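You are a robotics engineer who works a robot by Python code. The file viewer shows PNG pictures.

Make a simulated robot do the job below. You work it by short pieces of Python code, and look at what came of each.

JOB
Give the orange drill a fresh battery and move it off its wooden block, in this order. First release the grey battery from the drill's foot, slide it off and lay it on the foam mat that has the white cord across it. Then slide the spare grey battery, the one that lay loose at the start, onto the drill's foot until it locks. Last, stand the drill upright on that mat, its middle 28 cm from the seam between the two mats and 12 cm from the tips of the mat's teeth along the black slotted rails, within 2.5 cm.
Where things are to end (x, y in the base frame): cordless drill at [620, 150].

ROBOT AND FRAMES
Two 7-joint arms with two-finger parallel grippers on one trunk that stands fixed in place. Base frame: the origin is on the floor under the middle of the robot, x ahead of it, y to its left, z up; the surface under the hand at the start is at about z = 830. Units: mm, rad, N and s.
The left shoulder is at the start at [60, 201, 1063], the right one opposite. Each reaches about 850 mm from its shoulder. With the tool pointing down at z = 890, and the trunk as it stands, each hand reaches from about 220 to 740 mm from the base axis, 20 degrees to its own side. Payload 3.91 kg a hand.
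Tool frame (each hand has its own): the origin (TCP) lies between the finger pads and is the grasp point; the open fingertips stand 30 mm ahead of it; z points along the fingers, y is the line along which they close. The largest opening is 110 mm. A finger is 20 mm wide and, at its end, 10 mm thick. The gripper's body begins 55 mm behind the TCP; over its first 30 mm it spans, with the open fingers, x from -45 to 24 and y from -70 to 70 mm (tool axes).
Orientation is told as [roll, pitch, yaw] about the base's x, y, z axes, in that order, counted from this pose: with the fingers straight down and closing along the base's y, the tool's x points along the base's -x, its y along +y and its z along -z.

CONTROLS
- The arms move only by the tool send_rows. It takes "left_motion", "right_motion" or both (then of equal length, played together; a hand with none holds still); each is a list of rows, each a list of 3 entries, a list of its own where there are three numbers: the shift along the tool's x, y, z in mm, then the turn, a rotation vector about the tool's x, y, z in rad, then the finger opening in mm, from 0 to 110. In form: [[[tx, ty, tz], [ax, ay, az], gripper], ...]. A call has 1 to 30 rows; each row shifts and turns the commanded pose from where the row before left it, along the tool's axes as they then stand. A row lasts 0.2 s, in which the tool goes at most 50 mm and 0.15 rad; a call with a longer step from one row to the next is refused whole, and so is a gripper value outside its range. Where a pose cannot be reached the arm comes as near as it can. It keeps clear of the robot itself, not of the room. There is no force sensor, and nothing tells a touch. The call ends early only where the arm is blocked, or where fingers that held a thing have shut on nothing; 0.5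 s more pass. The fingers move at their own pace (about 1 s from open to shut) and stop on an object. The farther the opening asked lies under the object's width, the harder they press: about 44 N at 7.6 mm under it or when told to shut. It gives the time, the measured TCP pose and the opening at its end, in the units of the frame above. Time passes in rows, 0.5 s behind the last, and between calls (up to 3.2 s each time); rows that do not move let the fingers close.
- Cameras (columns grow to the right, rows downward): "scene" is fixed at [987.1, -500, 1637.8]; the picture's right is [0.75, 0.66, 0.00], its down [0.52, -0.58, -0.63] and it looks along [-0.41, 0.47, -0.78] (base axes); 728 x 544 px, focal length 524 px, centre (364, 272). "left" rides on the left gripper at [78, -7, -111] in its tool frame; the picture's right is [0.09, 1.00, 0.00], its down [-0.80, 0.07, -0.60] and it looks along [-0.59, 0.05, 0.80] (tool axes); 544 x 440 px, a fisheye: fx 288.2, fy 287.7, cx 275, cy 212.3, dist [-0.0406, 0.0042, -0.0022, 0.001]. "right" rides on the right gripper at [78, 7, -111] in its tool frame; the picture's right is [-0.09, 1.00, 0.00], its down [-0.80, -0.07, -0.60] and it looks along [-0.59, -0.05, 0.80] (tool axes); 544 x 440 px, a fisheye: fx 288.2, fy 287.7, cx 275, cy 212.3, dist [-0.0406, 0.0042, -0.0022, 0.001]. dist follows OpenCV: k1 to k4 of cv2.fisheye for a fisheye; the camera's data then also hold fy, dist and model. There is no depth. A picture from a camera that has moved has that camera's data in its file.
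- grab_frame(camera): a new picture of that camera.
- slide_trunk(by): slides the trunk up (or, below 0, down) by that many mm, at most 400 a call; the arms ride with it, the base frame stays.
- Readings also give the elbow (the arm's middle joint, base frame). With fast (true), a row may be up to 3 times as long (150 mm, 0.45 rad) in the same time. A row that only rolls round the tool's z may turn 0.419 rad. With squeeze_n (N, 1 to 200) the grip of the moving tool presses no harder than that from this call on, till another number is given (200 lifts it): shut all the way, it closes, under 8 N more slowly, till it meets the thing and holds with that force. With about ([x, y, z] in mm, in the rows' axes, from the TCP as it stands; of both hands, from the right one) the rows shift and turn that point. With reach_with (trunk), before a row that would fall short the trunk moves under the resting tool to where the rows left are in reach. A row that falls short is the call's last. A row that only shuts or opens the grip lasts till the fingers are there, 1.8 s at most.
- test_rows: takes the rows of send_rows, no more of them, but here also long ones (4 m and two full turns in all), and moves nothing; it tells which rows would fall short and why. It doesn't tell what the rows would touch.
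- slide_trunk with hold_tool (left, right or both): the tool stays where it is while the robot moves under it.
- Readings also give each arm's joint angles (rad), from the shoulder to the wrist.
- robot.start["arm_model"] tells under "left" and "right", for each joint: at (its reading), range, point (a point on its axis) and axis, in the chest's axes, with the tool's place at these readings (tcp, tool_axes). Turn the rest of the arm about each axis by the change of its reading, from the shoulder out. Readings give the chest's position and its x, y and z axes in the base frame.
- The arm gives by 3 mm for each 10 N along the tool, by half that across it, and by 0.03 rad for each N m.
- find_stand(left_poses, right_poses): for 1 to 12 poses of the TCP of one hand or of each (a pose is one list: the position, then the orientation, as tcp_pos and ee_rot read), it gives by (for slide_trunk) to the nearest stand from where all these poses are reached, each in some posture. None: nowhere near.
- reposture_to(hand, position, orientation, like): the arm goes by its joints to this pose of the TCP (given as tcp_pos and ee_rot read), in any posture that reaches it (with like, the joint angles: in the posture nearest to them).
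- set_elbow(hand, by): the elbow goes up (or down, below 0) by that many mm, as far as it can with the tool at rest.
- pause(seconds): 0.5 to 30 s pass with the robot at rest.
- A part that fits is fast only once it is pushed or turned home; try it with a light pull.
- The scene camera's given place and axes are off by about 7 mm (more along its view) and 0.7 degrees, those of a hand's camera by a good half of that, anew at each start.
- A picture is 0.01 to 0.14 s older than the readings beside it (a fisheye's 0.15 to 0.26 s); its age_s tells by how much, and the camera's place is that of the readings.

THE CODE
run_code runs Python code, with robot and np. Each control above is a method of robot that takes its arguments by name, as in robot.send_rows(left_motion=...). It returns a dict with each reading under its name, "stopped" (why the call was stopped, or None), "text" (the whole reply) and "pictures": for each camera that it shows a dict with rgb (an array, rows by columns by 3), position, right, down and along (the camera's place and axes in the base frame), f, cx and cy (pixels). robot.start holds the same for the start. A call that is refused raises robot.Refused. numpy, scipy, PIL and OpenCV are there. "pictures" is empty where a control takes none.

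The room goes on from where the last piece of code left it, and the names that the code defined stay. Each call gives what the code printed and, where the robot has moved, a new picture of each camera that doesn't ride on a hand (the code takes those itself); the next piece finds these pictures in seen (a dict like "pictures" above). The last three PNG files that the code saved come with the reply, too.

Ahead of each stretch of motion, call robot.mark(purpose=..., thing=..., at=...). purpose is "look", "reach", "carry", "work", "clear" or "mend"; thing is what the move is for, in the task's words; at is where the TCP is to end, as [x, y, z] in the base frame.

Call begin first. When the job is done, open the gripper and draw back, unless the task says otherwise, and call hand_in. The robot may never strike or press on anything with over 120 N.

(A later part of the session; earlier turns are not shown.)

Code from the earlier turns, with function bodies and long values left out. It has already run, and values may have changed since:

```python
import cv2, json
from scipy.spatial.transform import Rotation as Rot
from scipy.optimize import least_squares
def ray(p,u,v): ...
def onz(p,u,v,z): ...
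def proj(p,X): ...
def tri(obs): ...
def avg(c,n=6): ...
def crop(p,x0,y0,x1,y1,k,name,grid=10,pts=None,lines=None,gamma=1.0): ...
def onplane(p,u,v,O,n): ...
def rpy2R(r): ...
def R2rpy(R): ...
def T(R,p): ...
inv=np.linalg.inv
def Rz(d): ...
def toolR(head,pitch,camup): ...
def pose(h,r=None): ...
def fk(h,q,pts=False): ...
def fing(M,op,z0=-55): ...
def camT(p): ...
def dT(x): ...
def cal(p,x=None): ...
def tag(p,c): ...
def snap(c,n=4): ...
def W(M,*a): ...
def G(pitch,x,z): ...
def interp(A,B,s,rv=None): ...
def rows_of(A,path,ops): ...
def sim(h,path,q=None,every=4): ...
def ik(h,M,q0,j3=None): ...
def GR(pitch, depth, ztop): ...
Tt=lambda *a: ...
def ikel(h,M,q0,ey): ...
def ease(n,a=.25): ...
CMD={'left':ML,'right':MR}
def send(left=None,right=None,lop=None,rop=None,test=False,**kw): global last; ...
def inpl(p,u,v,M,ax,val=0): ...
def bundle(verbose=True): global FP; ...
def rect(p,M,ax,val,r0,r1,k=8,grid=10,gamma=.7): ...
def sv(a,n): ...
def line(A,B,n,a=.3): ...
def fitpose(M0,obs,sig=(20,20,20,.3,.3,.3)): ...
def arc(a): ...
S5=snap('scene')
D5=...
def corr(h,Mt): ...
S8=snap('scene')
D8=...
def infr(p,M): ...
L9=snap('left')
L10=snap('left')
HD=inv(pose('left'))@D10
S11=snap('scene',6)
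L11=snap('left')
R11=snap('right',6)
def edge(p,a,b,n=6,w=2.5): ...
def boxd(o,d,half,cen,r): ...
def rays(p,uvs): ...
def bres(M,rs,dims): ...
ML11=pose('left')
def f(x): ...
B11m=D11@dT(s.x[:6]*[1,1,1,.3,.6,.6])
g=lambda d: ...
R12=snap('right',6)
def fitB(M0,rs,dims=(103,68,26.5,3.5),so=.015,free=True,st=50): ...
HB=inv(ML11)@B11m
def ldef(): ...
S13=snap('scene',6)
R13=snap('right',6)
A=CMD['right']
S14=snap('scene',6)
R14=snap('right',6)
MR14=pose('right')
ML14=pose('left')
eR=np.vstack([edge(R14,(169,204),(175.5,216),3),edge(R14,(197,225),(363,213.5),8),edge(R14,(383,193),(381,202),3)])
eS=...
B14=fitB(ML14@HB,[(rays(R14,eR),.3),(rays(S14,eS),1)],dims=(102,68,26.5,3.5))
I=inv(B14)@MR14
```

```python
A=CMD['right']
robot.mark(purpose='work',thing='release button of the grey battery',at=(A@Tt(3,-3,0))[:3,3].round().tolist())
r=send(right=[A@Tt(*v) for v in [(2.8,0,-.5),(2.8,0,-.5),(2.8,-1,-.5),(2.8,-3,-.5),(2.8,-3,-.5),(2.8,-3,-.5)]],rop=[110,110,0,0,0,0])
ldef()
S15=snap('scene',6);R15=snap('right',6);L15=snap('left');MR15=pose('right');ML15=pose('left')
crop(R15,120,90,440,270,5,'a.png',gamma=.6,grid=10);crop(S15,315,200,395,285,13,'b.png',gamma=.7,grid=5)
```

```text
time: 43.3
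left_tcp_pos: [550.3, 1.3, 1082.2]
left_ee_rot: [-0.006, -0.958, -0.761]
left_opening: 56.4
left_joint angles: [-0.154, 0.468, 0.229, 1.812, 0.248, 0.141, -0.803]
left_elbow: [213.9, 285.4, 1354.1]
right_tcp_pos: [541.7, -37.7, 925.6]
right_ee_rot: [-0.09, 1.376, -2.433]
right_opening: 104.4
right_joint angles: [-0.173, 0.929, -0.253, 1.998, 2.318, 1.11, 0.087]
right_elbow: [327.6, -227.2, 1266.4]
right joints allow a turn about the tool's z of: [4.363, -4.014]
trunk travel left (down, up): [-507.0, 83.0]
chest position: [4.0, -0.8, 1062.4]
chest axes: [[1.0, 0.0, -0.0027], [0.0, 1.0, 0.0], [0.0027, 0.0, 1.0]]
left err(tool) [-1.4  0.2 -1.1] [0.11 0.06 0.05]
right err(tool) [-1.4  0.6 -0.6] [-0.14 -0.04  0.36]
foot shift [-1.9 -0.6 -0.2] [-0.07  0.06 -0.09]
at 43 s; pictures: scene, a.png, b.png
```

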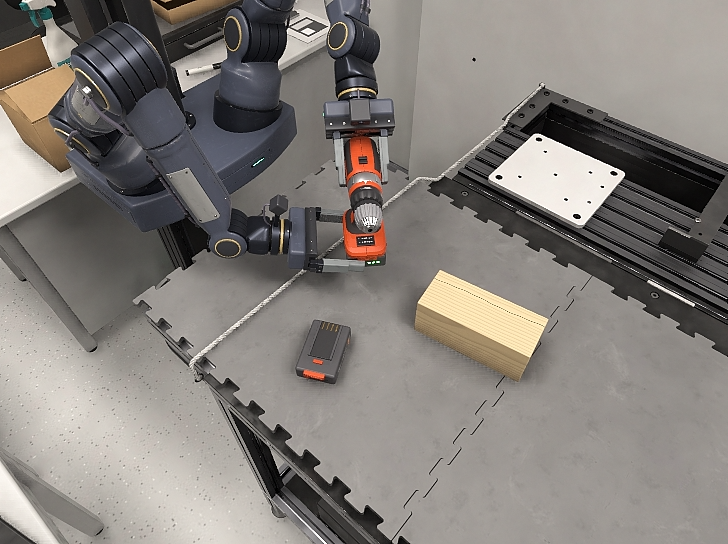

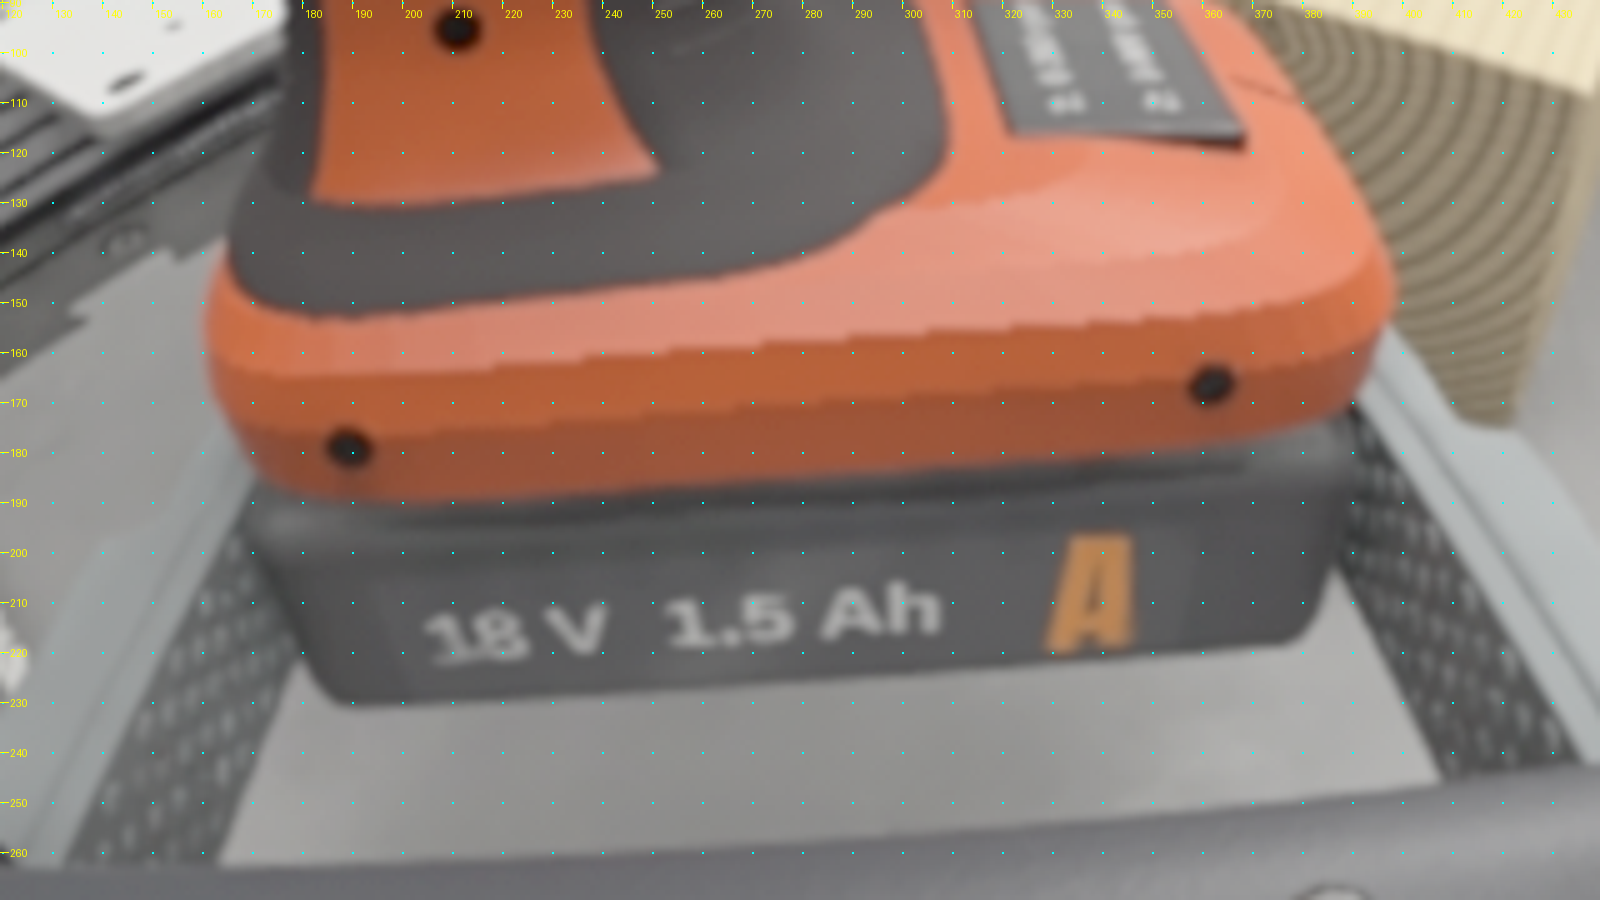

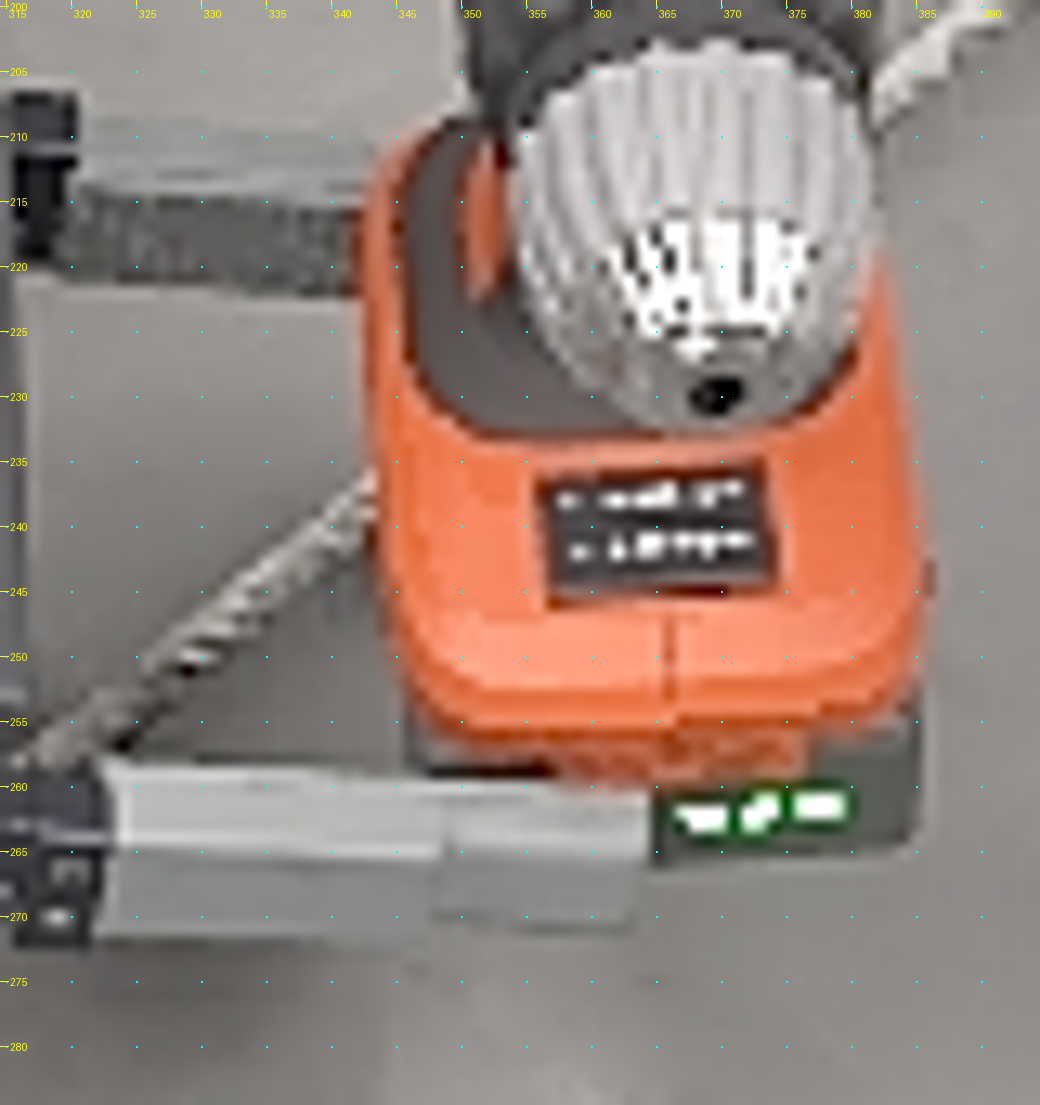

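```python
ax=B11m[:3,0];A15=CMD['right'].copy();LC=CMD['left'].copy()
robot.mark(purpose='work',thing='grey battery on the drill',at=(A15[:3,3]+ax*125).round().tolist())
r=send(right=[Tt(*(ax*d))@A15 for d in (2,5,9,12)])
ldef()
S16=snap('scene');R16=snap('right');L16=snap('left')
crop(R16,120,90,440,270,4,'a.png',gamma=.6,grid=10);crop(S16,315,200,395,295,10,'b.png',gamma=.7,grid=5);sv(np.hstack([(255*(x/255.)**.6).astype(np.uint8) for x in (L15['rgb'],L16['rgb'])]),'c.png')
```

```text
time: 44.5
left_tcp_pos: [553.9, -1.5, 1082.2]
left_ee_rot: [-0.003, -0.975, -0.754]
left_opening: 56.4
left_joint angles: [-0.147, 0.476, 0.241, 1.815, 0.251, 0.112, -0.806]
left_elbow: [214.0, 283.3, 1352.4]
right_tcp_pos: [548.0, -42.9, 927.6]
right_ee_rot: [0.09, 1.378, -2.244]
right_opening: 104.5
right_joint angles: [-0.164, 0.93, -0.265, 1.974, 2.288, 1.107, 0.08]
right_elbow: [328.4, -228.7, 1266.6]
right joints allow a turn about the tool's z of: [4.363, -4.014]
trunk travel left (down, up): [-507.0, 83.0]
chest position: [4.1, -0.9, 1062.3]
chest axes: [[1.0, 0.0, -0.0028], [0.0, 1.0, 0.0001], [0.0028, -0.0001, 1.0]]
left err(tool) [-4.   0.7  2.6] [-0.39 -0.91 -0.17]
right err(tool) [ 0.7 -3.3 -0.3] [ 0.18  0.07 -1.72]
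foot shift [5.5 0.5 0.1] [ 0.04 -0.92  0.45]
at 44 s; pictures: scene, a.png, b.png, c.png
```

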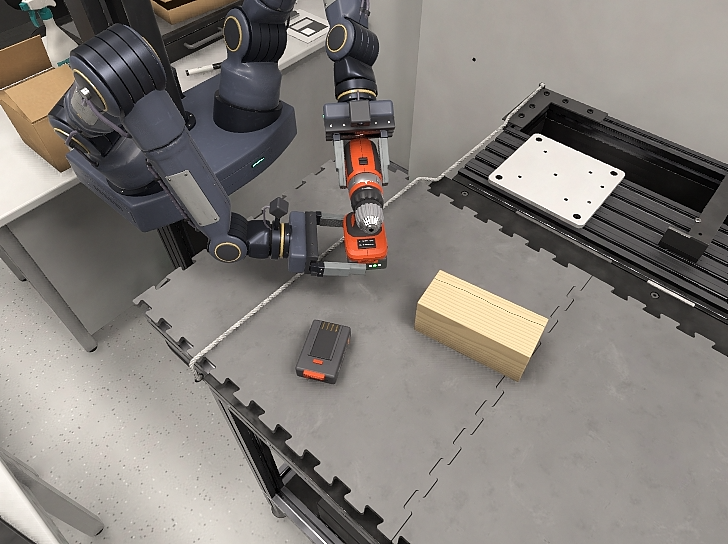

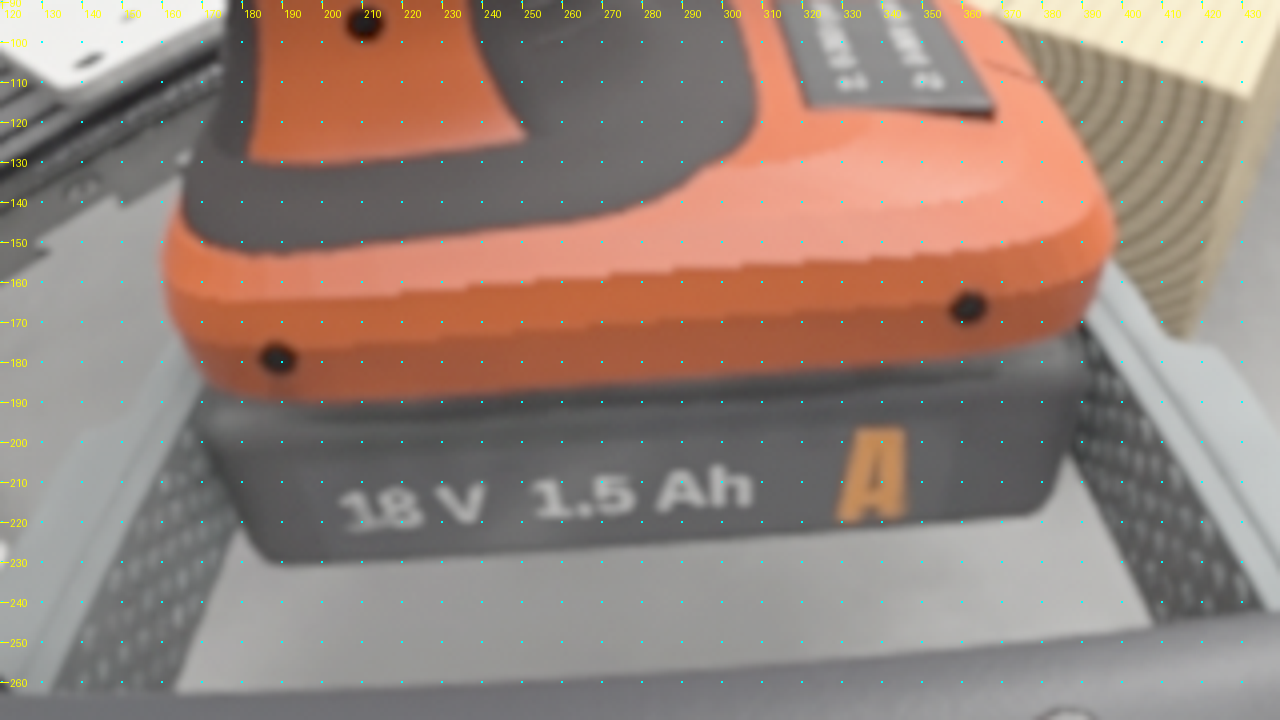

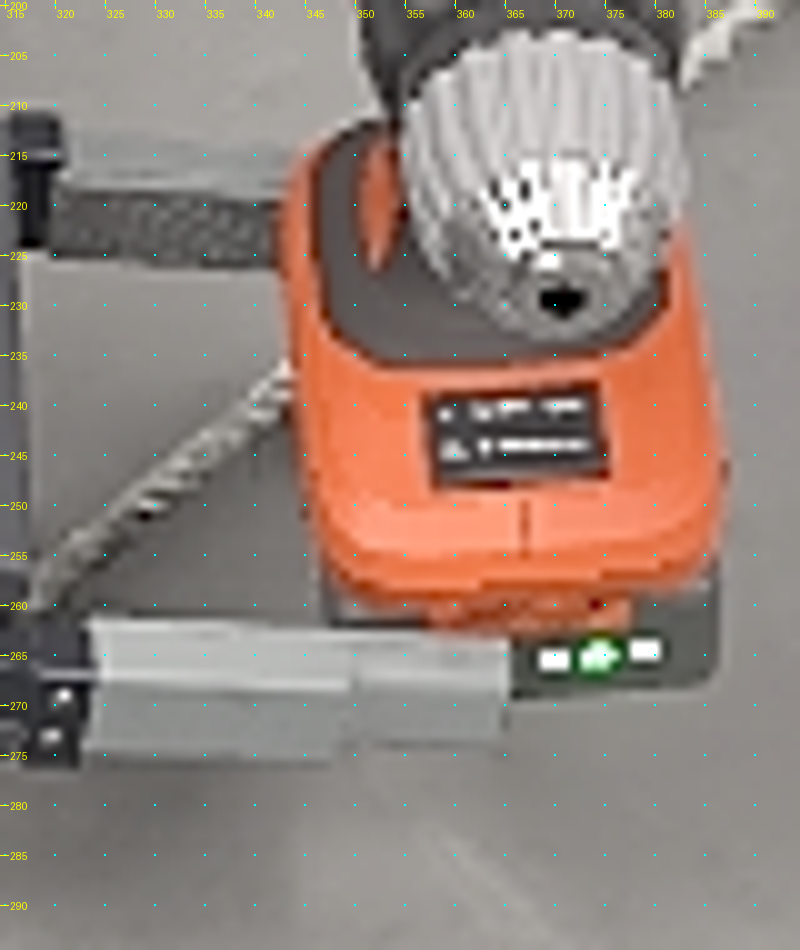

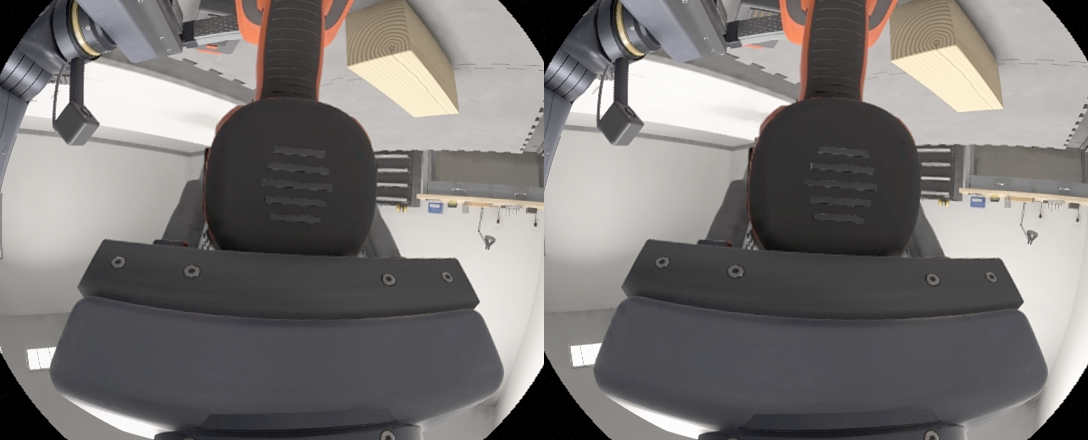

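```python
robot.mark(purpose='mend',thing='grey battery on the drill',at=A15[:3,3].round().tolist())
r=send(right=[Tt(*(ax*6))@A15,A15,A15@Tt(0,.5,0),A15@Tt(0,2,0),A15@Tt(0,2,0)],rop=[0,0,110,110,110])
ldef()
S17=snap('scene',6);R17=snap('right');L17=snap('left');MR17=pose('right');ML17=pose('left')
crop(R17,120,90,440,270,4,'a.png',gamma=.6,grid=10);crop(S17,315,200,395,295,10,'b.png',gamma=.7,grid=5)
HB=inv(ML14)@interp(ML14@HB,B14,.5);DB=inv(HD)@HB
sv(np.vstack([np.hstack([rect(p,M,0,x,(-40,40),(-5,40),6) for p,M in ((S8,D8),(S5,D5),(S11,ML11@HB))]) for x in (53,56)]),'c.png')
```

```text
time: 45.9
left_tcp_pos: [549.5, 1.2, 1082.3]
left_ee_rot: [-0.005, -0.96, -0.762]
left_opening: 56.4
left_joint angles: [-0.154, 0.469, 0.229, 1.813, 0.248, 0.138, -0.803]
left_elbow: [209.9, 283.0, 1353.4]
right_tcp_pos: [540.8, -37.9, 928.2]
right_ee_rot: [-0.047, 1.376, -2.391]
right_opening: 110.0
right_joint angles: [-0.169, 0.929, -0.253, 1.997, 2.318, 1.108, 0.079]
right_elbow: [326.5, -229.0, 1267.6]
right joints allow a turn about the tool's z of: [4.363, -4.014]
trunk travel left (down, up): [-507.0, 83.0]
chest position: [4.0, -0.8, 1062.4]
chest axes: [[1.0, 0.0, -0.0027], [0.0, 1.0, 0.0], [0.0027, 0.0, 1.0]]
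left err(tool) [-1.2 -0.4 -1.6] [ 0.1  -0.05  0.09]
right err(tool) [ 1.  -1.9 -1.9] [-0.24 -0.08 -0.1 ]
foot shift [-2.1 -1.1 -0.1] [-0.03 -0.06 -0.1 ]
at 46 s; pictures: scene, a.png, b.png, c.png
```

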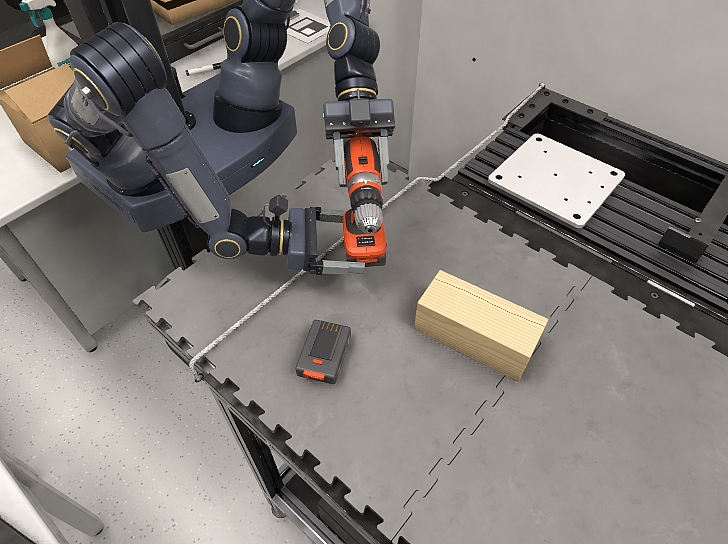

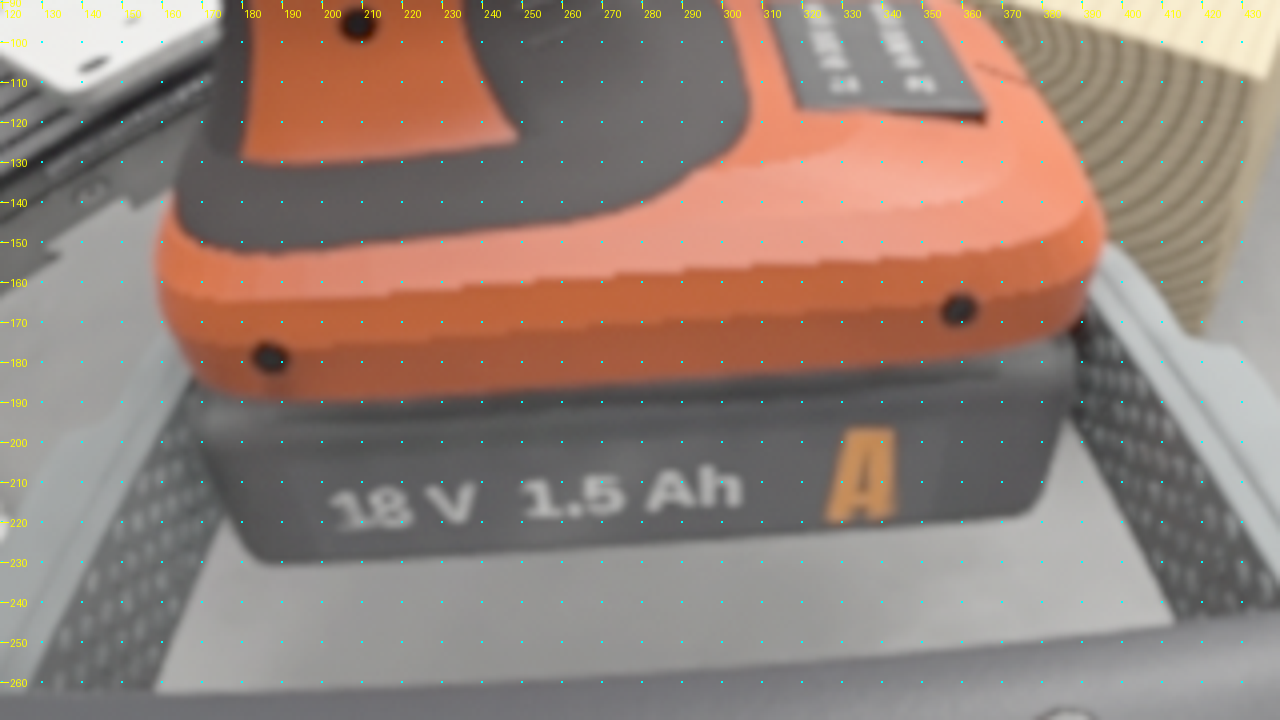

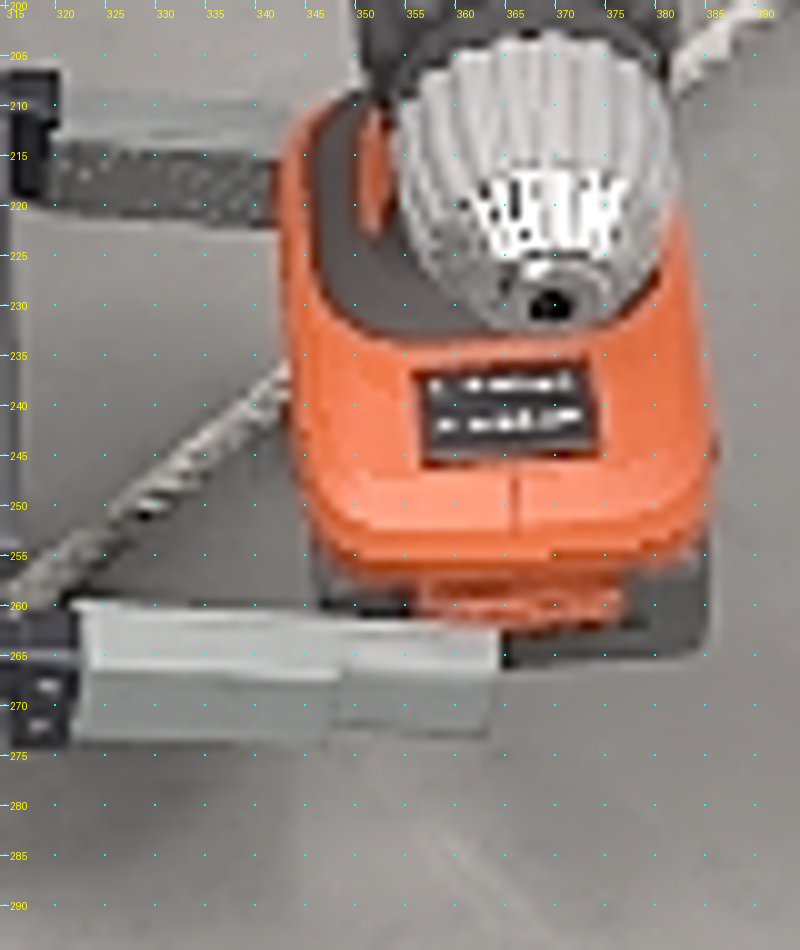

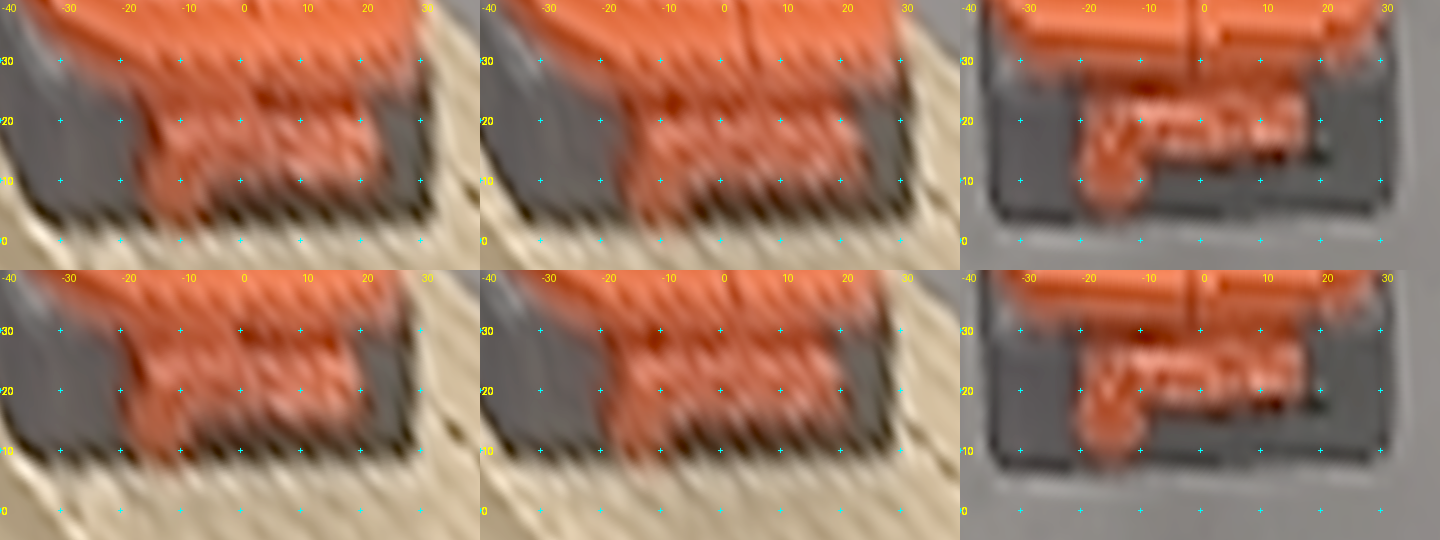

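```python
def Rx(d): return Rot.from_euler('x',d,degrees=True).as_matrix()
def about(R,c): c=np.array(c,float);return T(R,c-R@c)
RC=CMD['right'].copy()
Rel0=T(toolR(90,10.5,True),[0,0,0]);Rel0[:3,3]=np.array([3.6,-4.5,20.3])-Rel0[:3,:3]@[10,0,30]
BC=RC@inv(Rel0)   # battery frame in the right hand's command space
print(inv(ML17@HB)@BC)
def rel(pitch,y,z,x=3.6):
    R=toolR(90,pitch,True);return T(R,np.array([x,y,z])-R@[10,0,30])
def Bs(s): return Tt(0,0,35*s)@BC@about(Rx(-39*s),[0,0,13])
ss=ease(10)
pl=[Bs(s)@inv(BC)@LC for s in ss];pr=[Bs(s)@rel(10.5-55.5*s,-4.5+16.5*s,20.3+3*s) for s in ss]
sim('left',pl,every=5);sim('right',pr,every=5);send(pl,pr,test=True)
robot.mark(purpose='mend',thing='release button of the grey battery',at=pr[-1][:3,3].round().tolist())
r=send(pl,pr)
S18=snap('scene',6);R18=snap('right');L18=snap('left');MR18=pose('right');ML18=pose('left')
crop(R18,120,30,440,270,4,'a.png',gamma=.5,grid=10);crop(S18,315,190,415,290,11,'b.png',gamma=.7,grid=5);sv(np.hstack([(255*(x/255.)**.6).astype(np.uint8) for x in (L17['rgb'],L18['rgb'])]),'c.png')
```

```text
[[ 1.    -0.01   0.004  1.308]
 [ 0.01   1.    -0.007  1.471]
 [-0.004  0.007  1.     0.195]
 [ 0.     0.     0.     1.   ]]
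4 [ 0.17  0.57  0.46  1.61  0.41  0.45 -0.85] 0.0 [[242.0, 328.0, 1319.0], [493.0, 183.0, 1201.0]]
9 [ 0.3   0.72  0.49  1.39  0.53  0.74 -0.79] 0.0 [[275.0, 350.0, 1279.0], [549.0, 241.0, 1175.0]]
4 [-0.13  0.99 -0.21  1.95  2.33  1.25  0.05] 0.0 [[343.0, -230.0, 1250.0], [409.0, -177.0, 950.0]]
9 [-0.1   1.06 -0.17  1.89  2.34  1.38  0.01] 0.0 [[357.0, -231.0, 1226.0], [417.0, -168.0, 927.0]]
every row is in reach
time: 49.1
left_tcp_pos: [619.5, 71.1, 1081.2]
left_ee_rot: [-0.954, -0.686, -0.023]
left_opening: 56.4
left_joint angles: [0.269, 0.707, 0.445, 1.393, 0.583, 0.74, -0.819]
left_elbow: [271.4, 342.7, 1284.1]
right_tcp_pos: [558.3, -21.5, 946.1]
right_ee_rot: [-3.058, 1.479, 0.884]
right_opening: 110.0
right_joint angles: [-0.112, 1.056, -0.183, 1.901, 2.342, 1.389, 0.012]
right_elbow: [355.0, -226.6, 1229.6]
left joints allow a turn about the tool's z of: [3.142, -4.014]
right joints allow a turn about the tool's z of: [4.712, -3.665]
trunk travel left (down, up): [-507.0, 83.0]
chest position: [4.0, 0.9, 1062.3]
chest axes: [[1.0, 0.0, -0.0031], [0.0, 1.0, -0.0003], [0.0031, 0.0003, 1.0]]
left err(tool) [0.3 0.2 1.8] [-0.03 -0.31  0.02]
right err(tool) [ 0.  -0.6 -0.4] [ 0.04 -0.19 -0.23]
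at 49 s; pictures: scene, a.png, b.png, c.png
```

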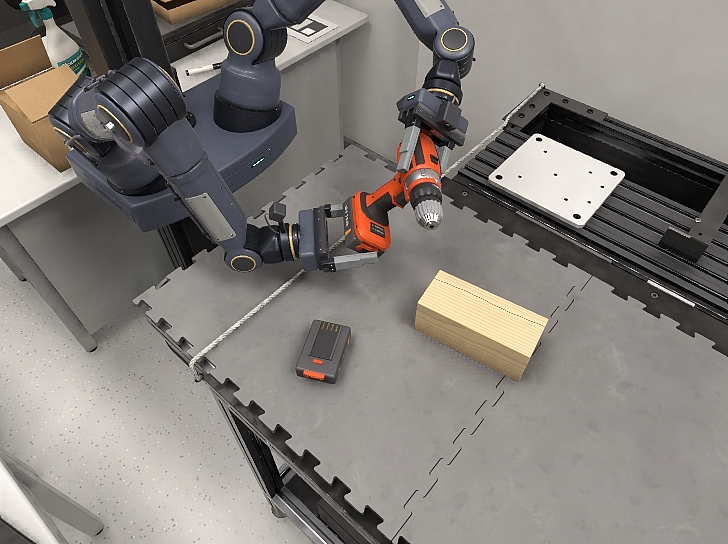

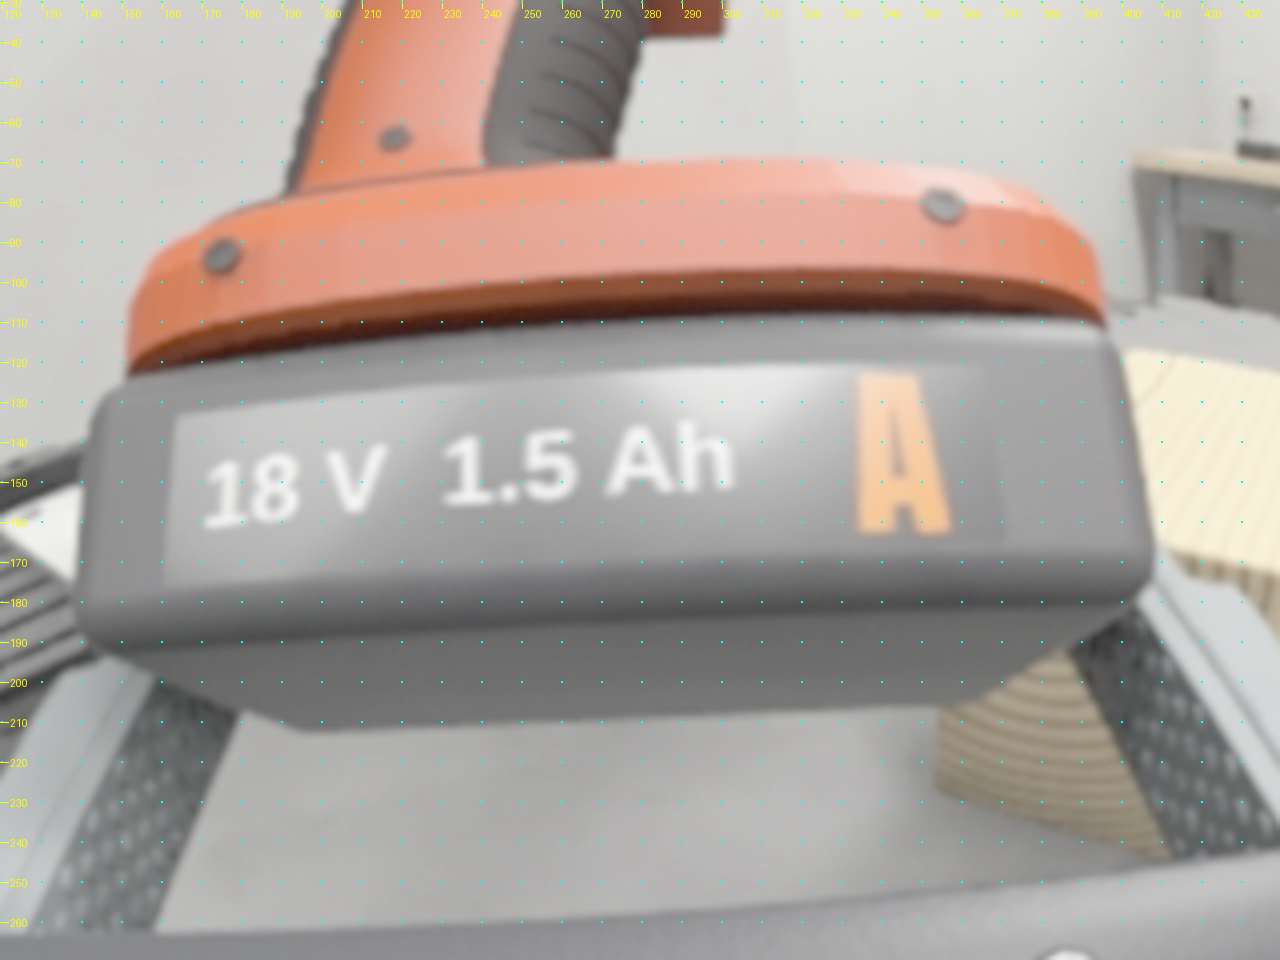

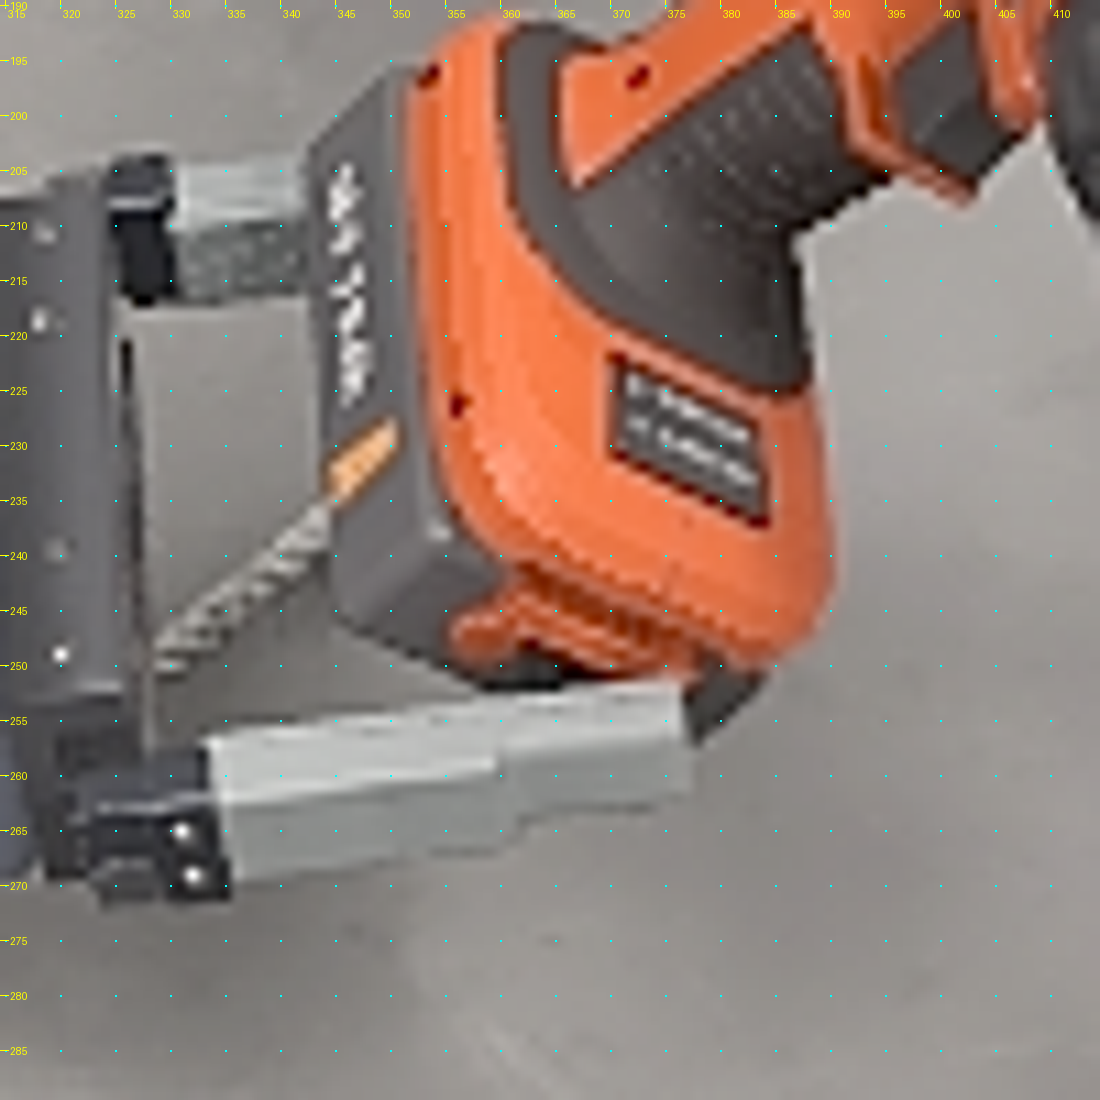

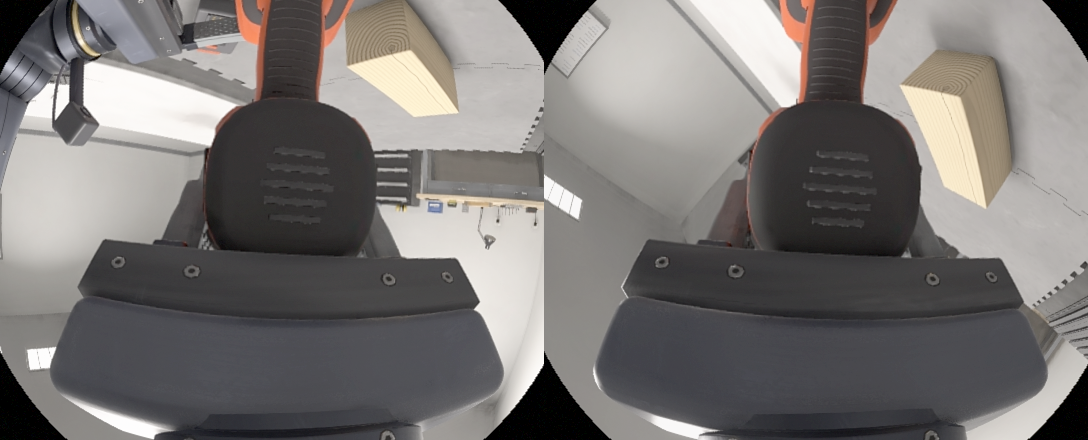

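```python
eR18=np.vstack([edge(R18,(141.5,142),(138,175),5),edge(R18,(160,199),(185,209.5),4),edge(R18,(205,212),(350,206),8),edge(R18,(370,201),(398,183),4),edge(R18,(401.5,128),(407,158),5),edge(R18,(175,119.5),(215,114),3),edge(R18,(240,111.5),(290,108),3),edge(R18,(310,107.5),(370,108.5),3)])
eS18=np.vstack([edge(S18,(342.5,218),(343.8,233),4,1.5),edge(S18,(347,247.3),(356,251.7),4,1.5),edge(S18,(379,256),(383,252),3,1.5),edge(S18,(343.5,201.3),(348.5,196.6),3,1.5)])
rsR,rsS=rays(R18,eR18),rays(S18,eS18);M0=ML18@HB
def f(x):
    M=M0@dT(x[:6]);d=x[6:]
    return np.r_[bres(M,rsR,d)/.3,bres(M,rsS,d)/1.5,x[3:6]/.03,(d-[102,68,26.5,4])/[1,1,2,1]]
s=least_squares(f,np.r_[np.zeros(6),102,68,26.5,4],x_scale=[1,1,1,.01,.01,.01,1,1,1,1]);print(s.x[:3],np.degrees(s.x[3:6]),s.x[6:],s.fun.round(1))
B18=M0@dT(s.x[:6]);DIM=s.x[6:].copy();I=inv(B18)@MR18;print(I)
for y in (-55,55):print([W(I,10,y,z).round(1) for z in (30,0)])
print('screws',inpl(R18,175,93.7,B18,1,-35.5),inpl(R18,355.5,80.7,B18,1,-35.5),inpl(R18,218,64,B18,1,-17),'foot edge',inpl(R18,270,99,B18,1,-33))
print('scene: tip',inpl(S18,376.3,251.3,B18,0,59),'disc',inpl(S18,358,247.5,B18,0,54.5),'rel',inpl(S18,367,249.6,B18,0,57),inpl(S18,367,246.3,B18,0,57),inpl(S18,378,249.5,B18,0,57))
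```

```text
[-2.15  -1.414  2.706] [1.665 2.04  1.097] [102.006  69.039  28.354   3.261] [ 1.7  1.7 -1.  -0.9 -0.9 -0.5 -0.   0.3 -1.   0.2 -0.  -0.1  0.4 -0.1 -0.2  0.4  0.2 -0.2 -0.8  0.1 -0.2 -0.2 -0.2 -0.3  0.   0.  -0.1 -0.2  0.   0.1  0.
  0.2  0.2 -0.1 -0.   1.   0.5  0.9 -0.4  1.5  1.6  1.4  1.5  0.5  0.5  0.2 -0.3 -0.3 -0.2  1.   1.2  0.6  0.   1.   0.9 -0.7]
[[-0.031  0.999 -0.011  3.862]
 [-0.688 -0.013  0.725 -0.47 ]
 [ 0.725  0.031  0.688 -4.521]
 [ 0.     0.     0.     1.   ]]
[array([-51.8,  15.1,  21.7]), array([-51.4,  -6.6,   1. ])]
[array([58.2, 13.7, 25.1]), array([58.5, -8.1,  4.4])]
screws [-35.9 -35.5  38.7] [ 34.  -35.5  39.2] [-23.8 -17.   64.9] foot edge [  1.1 -33.   32.9]
scene: tip [59.  13.8 25. ] disc [ 54.5 -15.3  11.8] rel [57.  -0.9 18.1] [57.  -6.4 25. ] [57.  14.8 28.6]
at 49 s; pictures: none, as the robot has not moved
```

```python
BC=CMD['right']@inv(I)
A=BC@about(Rot.from_rotvec(np.radians([0,1.6,.6])).as_matrix(),[45,10,22])@I
ax=BC[:3,0];A19=A@Tt(0,-3,0)
robot.mark(purpose='work',thing='release button of the grey battery',at=A19[:3,3].round().tolist())
r=send(right=[A,A@Tt(0,-1,0),A19,A19,A19],rop=[110,0,0,0,0])
S19=snap('scene');R19=snap('right');MR19=pose('right');ML19=pose('left')
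crop(S19,335,215,405,275,12,'a.png',gamma=.7,grid=5)
robot.mark(purpose='work',thing='grey battery on the drill',at=(A19[:3,3]+ax*12).round().tolist())
r=send(right=[Tt(*(ax*d))@A19 for d in (2,5,9,12)])
S20=snap('scene');R20=snap('right');L20=snap('left')
crop(R20,120,30,440,270,4,'b.png',gamma=.7,grid=10);crop(S20,335,215,405,275,12,'c.png',gamma=.7,grid=5)
```

```text
time: 50.6
left_tcp_pos: [619.1, 70.8, 1080.8]
left_ee_rot: [-0.954, -0.684, -0.025]
left_opening: 56.4
left_joint angles: [0.267, 0.707, 0.443, 1.391, 0.581, 0.74, -0.817]
left_elbow: [271.4, 342.7, 1284.1]
right_tcp_pos: [554.4, -19.4, 949.0]
right_ee_rot: [-2.747, 1.469, 1.185]
right_opening: 104.2
right_joint angles: [-0.11, 1.051, -0.168, 1.915, 2.361, 1.388, 0.023]
right_elbow: [351.3, -230.1, 1232.3]
right joints allow a turn about the tool's z of: [4.712, -3.665]
trunk travel left (down, up): [-507.0, 83.0]
chest position: [3.9, 0.8, 1062.3]
chest axes: [[1.0, 0.0, -0.0031], [0.0, 1.0, -0.0003], [0.0031, 0.0003, 1.0]]
left err(tool) [0.9 0.1 2.1] [ 0.04 -0.17 -0.02]
right err(tool) [ 1.7 -1.4 -1.8] [ 0.05 -0.03 -0.05]
time: 51.7
left_tcp_pos: [621.3, 67.5, 1081.4]
left_ee_rot: [-0.955, -0.69, -0.015]
left_opening: 56.4
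left_joint angles: [0.265, 0.71, 0.447, 1.395, 0.586, 0.723, -0.822]
left_elbow: [273.3, 344.9, 1284.0]
right_tcp_pos: [563.1, -24.1, 948.4]
right_ee_rot: [-3.009, 1.471, 0.95]
right_opening: 104.2
right_joint angles: [-0.098, 1.056, -0.183, 1.874, 2.309, 1.382, 0.042]
right_elbow: [351.6, -233.6, 1227.0]
right joints allow a turn about the tool's z of: [4.712, -3.665]
trunk travel left (down, up): [-507.0, 83.0]
chest position: [4.0, 0.8, 1062.3]
chest axes: [[1.0, 0.0, -0.0031], [0.0, 1.0, -0.0003], [0.0031, 0.0003, 1.0]]
left err(tool) [-1.3 -1.   5.3] [-0.27 -0.73 -0.  ]
right err(tool) [ 1.3 -3.9  0.9] [ 1.66  0.21 -1.39]
at 52 s; pictures: scene, a.png, b.png, c.png
```

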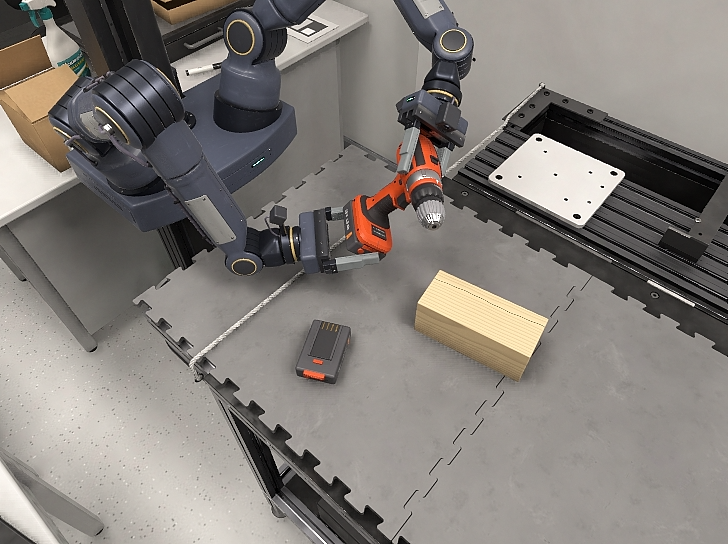

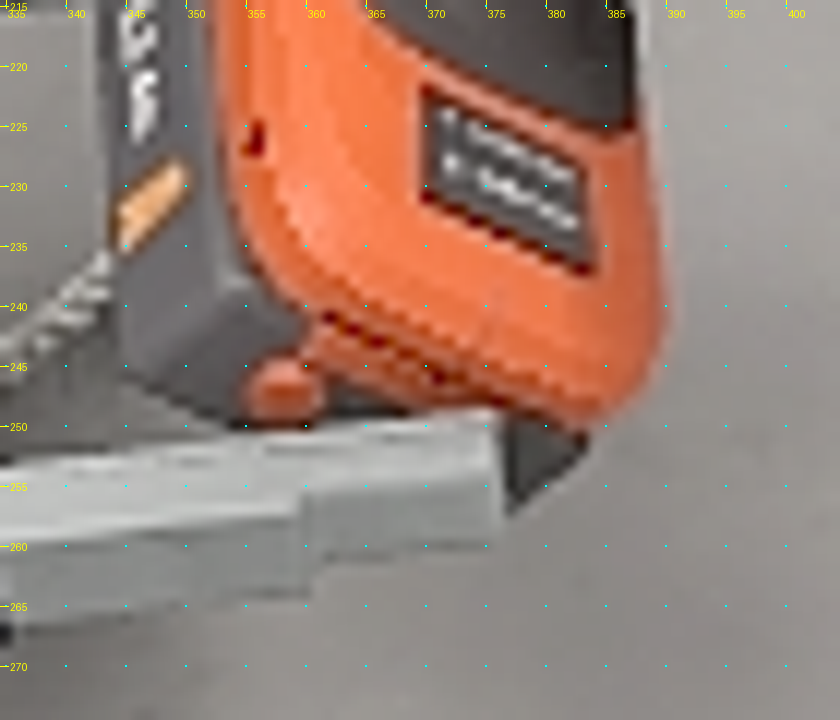

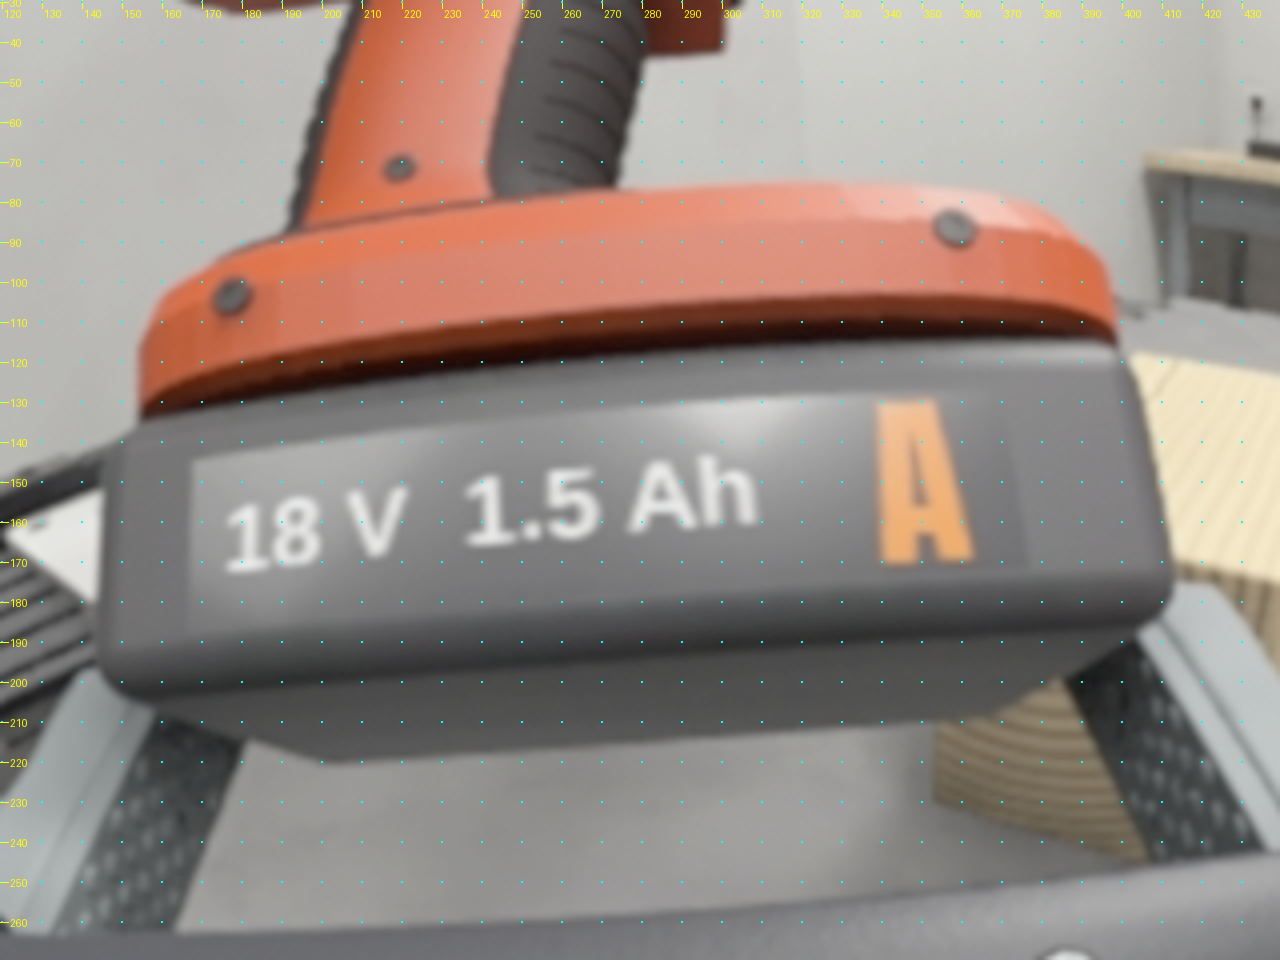

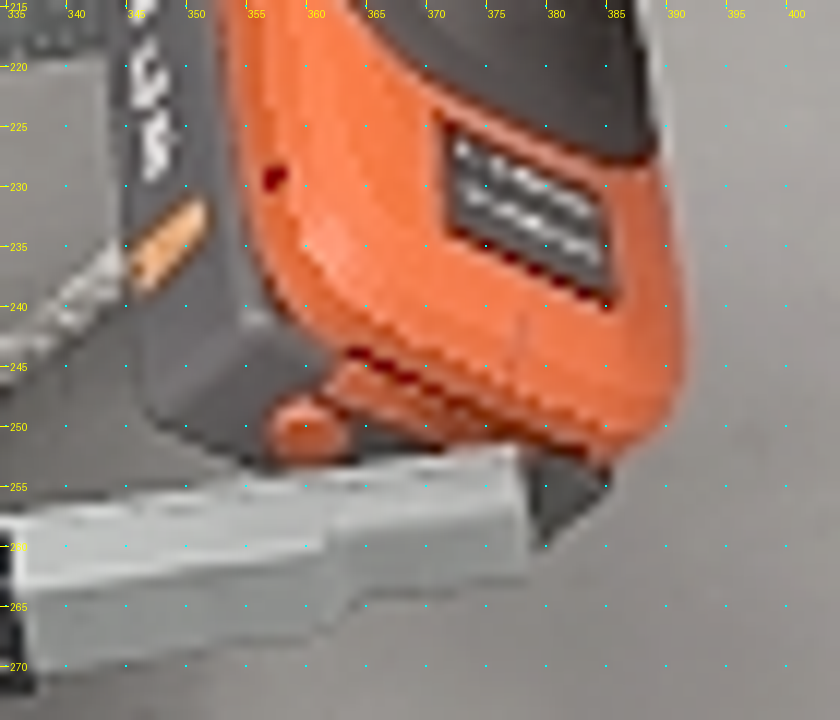

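```python
eR20=np.vstack([edge(R20,(145.5,154),(143.7,178),5),edge(R20,(165,208.5),(190,217),4),edge(R20,(212,220),(350,209),8),edge(R20,(374,204.5),(398,191),4),edge(R20,(404.5,131),(411.5,164),5),edge(R20,(178,130),(215,123.5),3),edge(R20,(240,120.5),(290,116),3),edge(R20,(310,115),(370,114.3),3)])
B20=fitB(pose('right')@inv(A19)@BC,[(rays(R20,eR20),.3)],dims=DIM,so=.05,free=False)
I=inv(B20)@pose('right');print(I)
for y in (-52.1,52.1):print([W(I,10,y,z).round(1) for z in (30,0)])
print('screws',inpl(R20,177.3,103.5,B20,1,-35.5),inpl(R20,358.3,86.3,B20,1,-35.5))
sv(np.vstack([cv2.resize(x['rgb'][60:230,130:430],None,fx=3,fy=3,interpolation=cv2.INTER_CUBIC) for x in (R19,R20)]),'a.png')
def track(a,b,box,m=12):
    x0,y0,x1,y1=box;k=8;g=lambda p:cv2.cvtColor(p['rgb'],cv2.COLOR_RGB2GRAY).astype(np.float32)
    u=lambda im:cv2.resize(im,None,fx=k,fy=k,interpolation=cv2.INTER_CUBIC);my=min(m,y0)
    r=cv2.matchTemplate(u(g(b)[y0-my:y1+m,x0-m:x1+m]),u(g(a)[y0:y1,x0:x1]),cv2.TM_CCOEFF_NORMED);_,v,_,l=cv2.minMaxLoc(r);return l[0]/k-m,l[1]/k-my,round(v,2)
print(track(R19,R20,(165,92,190,115)),track(R19,R20,(345,75,372,98)),track(R19,R20,(170,150,225,178)),track(R19,R20,(330,125,368,175)))
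def lslip(L): print('left grip: ribs',track(L11,L,(258,145,338,225),9),'handle',track(L11,L,(270,25,315,75),4))
for L in (L9,L10,L15,L16,L17,L18,L20): lslip(L)
```

```text
fitB [-0.9 -0.1 -3.5] [-0.27  0.02 -0.  ] [-0.  0.] [-0.3  0.1 -0.   0.1  0.3  0.1  0.3 -0.3 -0.6  0.   0.2  0.2 -0.1 -0.   0.   0.1  0.3 -0.3 -0.8  0.7 -0.1 -0.1  0.   0.   0.1  0.1 -0.1 -0.1 -0.   0.  -0.
  0.2  0.  -0.2 -0. ]
[[-0.004  1.    -0.     1.129]
 [-0.692 -0.003  0.722 -0.785]
 [ 0.722  0.003  0.692  0.11 ]
 [ 0.     0.     0.     1.   ]]
[array([-51. ,  14.1,  27.9]), array([-51. ,  -7.6,   7.2])]
[array([53.2, 13.8, 28.2]), array([53.2, -7.9,  7.5])]
screws [-36.4 -35.5  38.9] [ 33.8 -35.5  39.3]
(0.0, 0.0, 1.0) (-0.25, -0.125, 1.0) (0.0, 0.0, 1.0) (0.0, 0.0, 1.0)
left grip: ribs (-6.5, -3.75, 0.71) handle (0.0, 0.75, 0.81)
left grip: ribs (-5.0, -1.125, 0.77) handle (-0.25, 0.25, 0.81)
left grip: ribs (6.25, 1.25, 0.78) handle (0.125, -0.375, 0.83)
left grip: ribs (-5.5, 0.0, 0.78) handle (0.25, -0.25, 0.84)
left grip: ribs (2.625, 1.375, 0.83) handle (0.25, -0.375, 0.84)
left grip: ribs (-4.0, 4.5, 0.78) handle (2.125, -1.125, 0.4)
left grip: ribs (-0.5, 1.75, 0.77) handle (2.125, -0.625, 0.38)
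at 52 s; pictures: a.png
```

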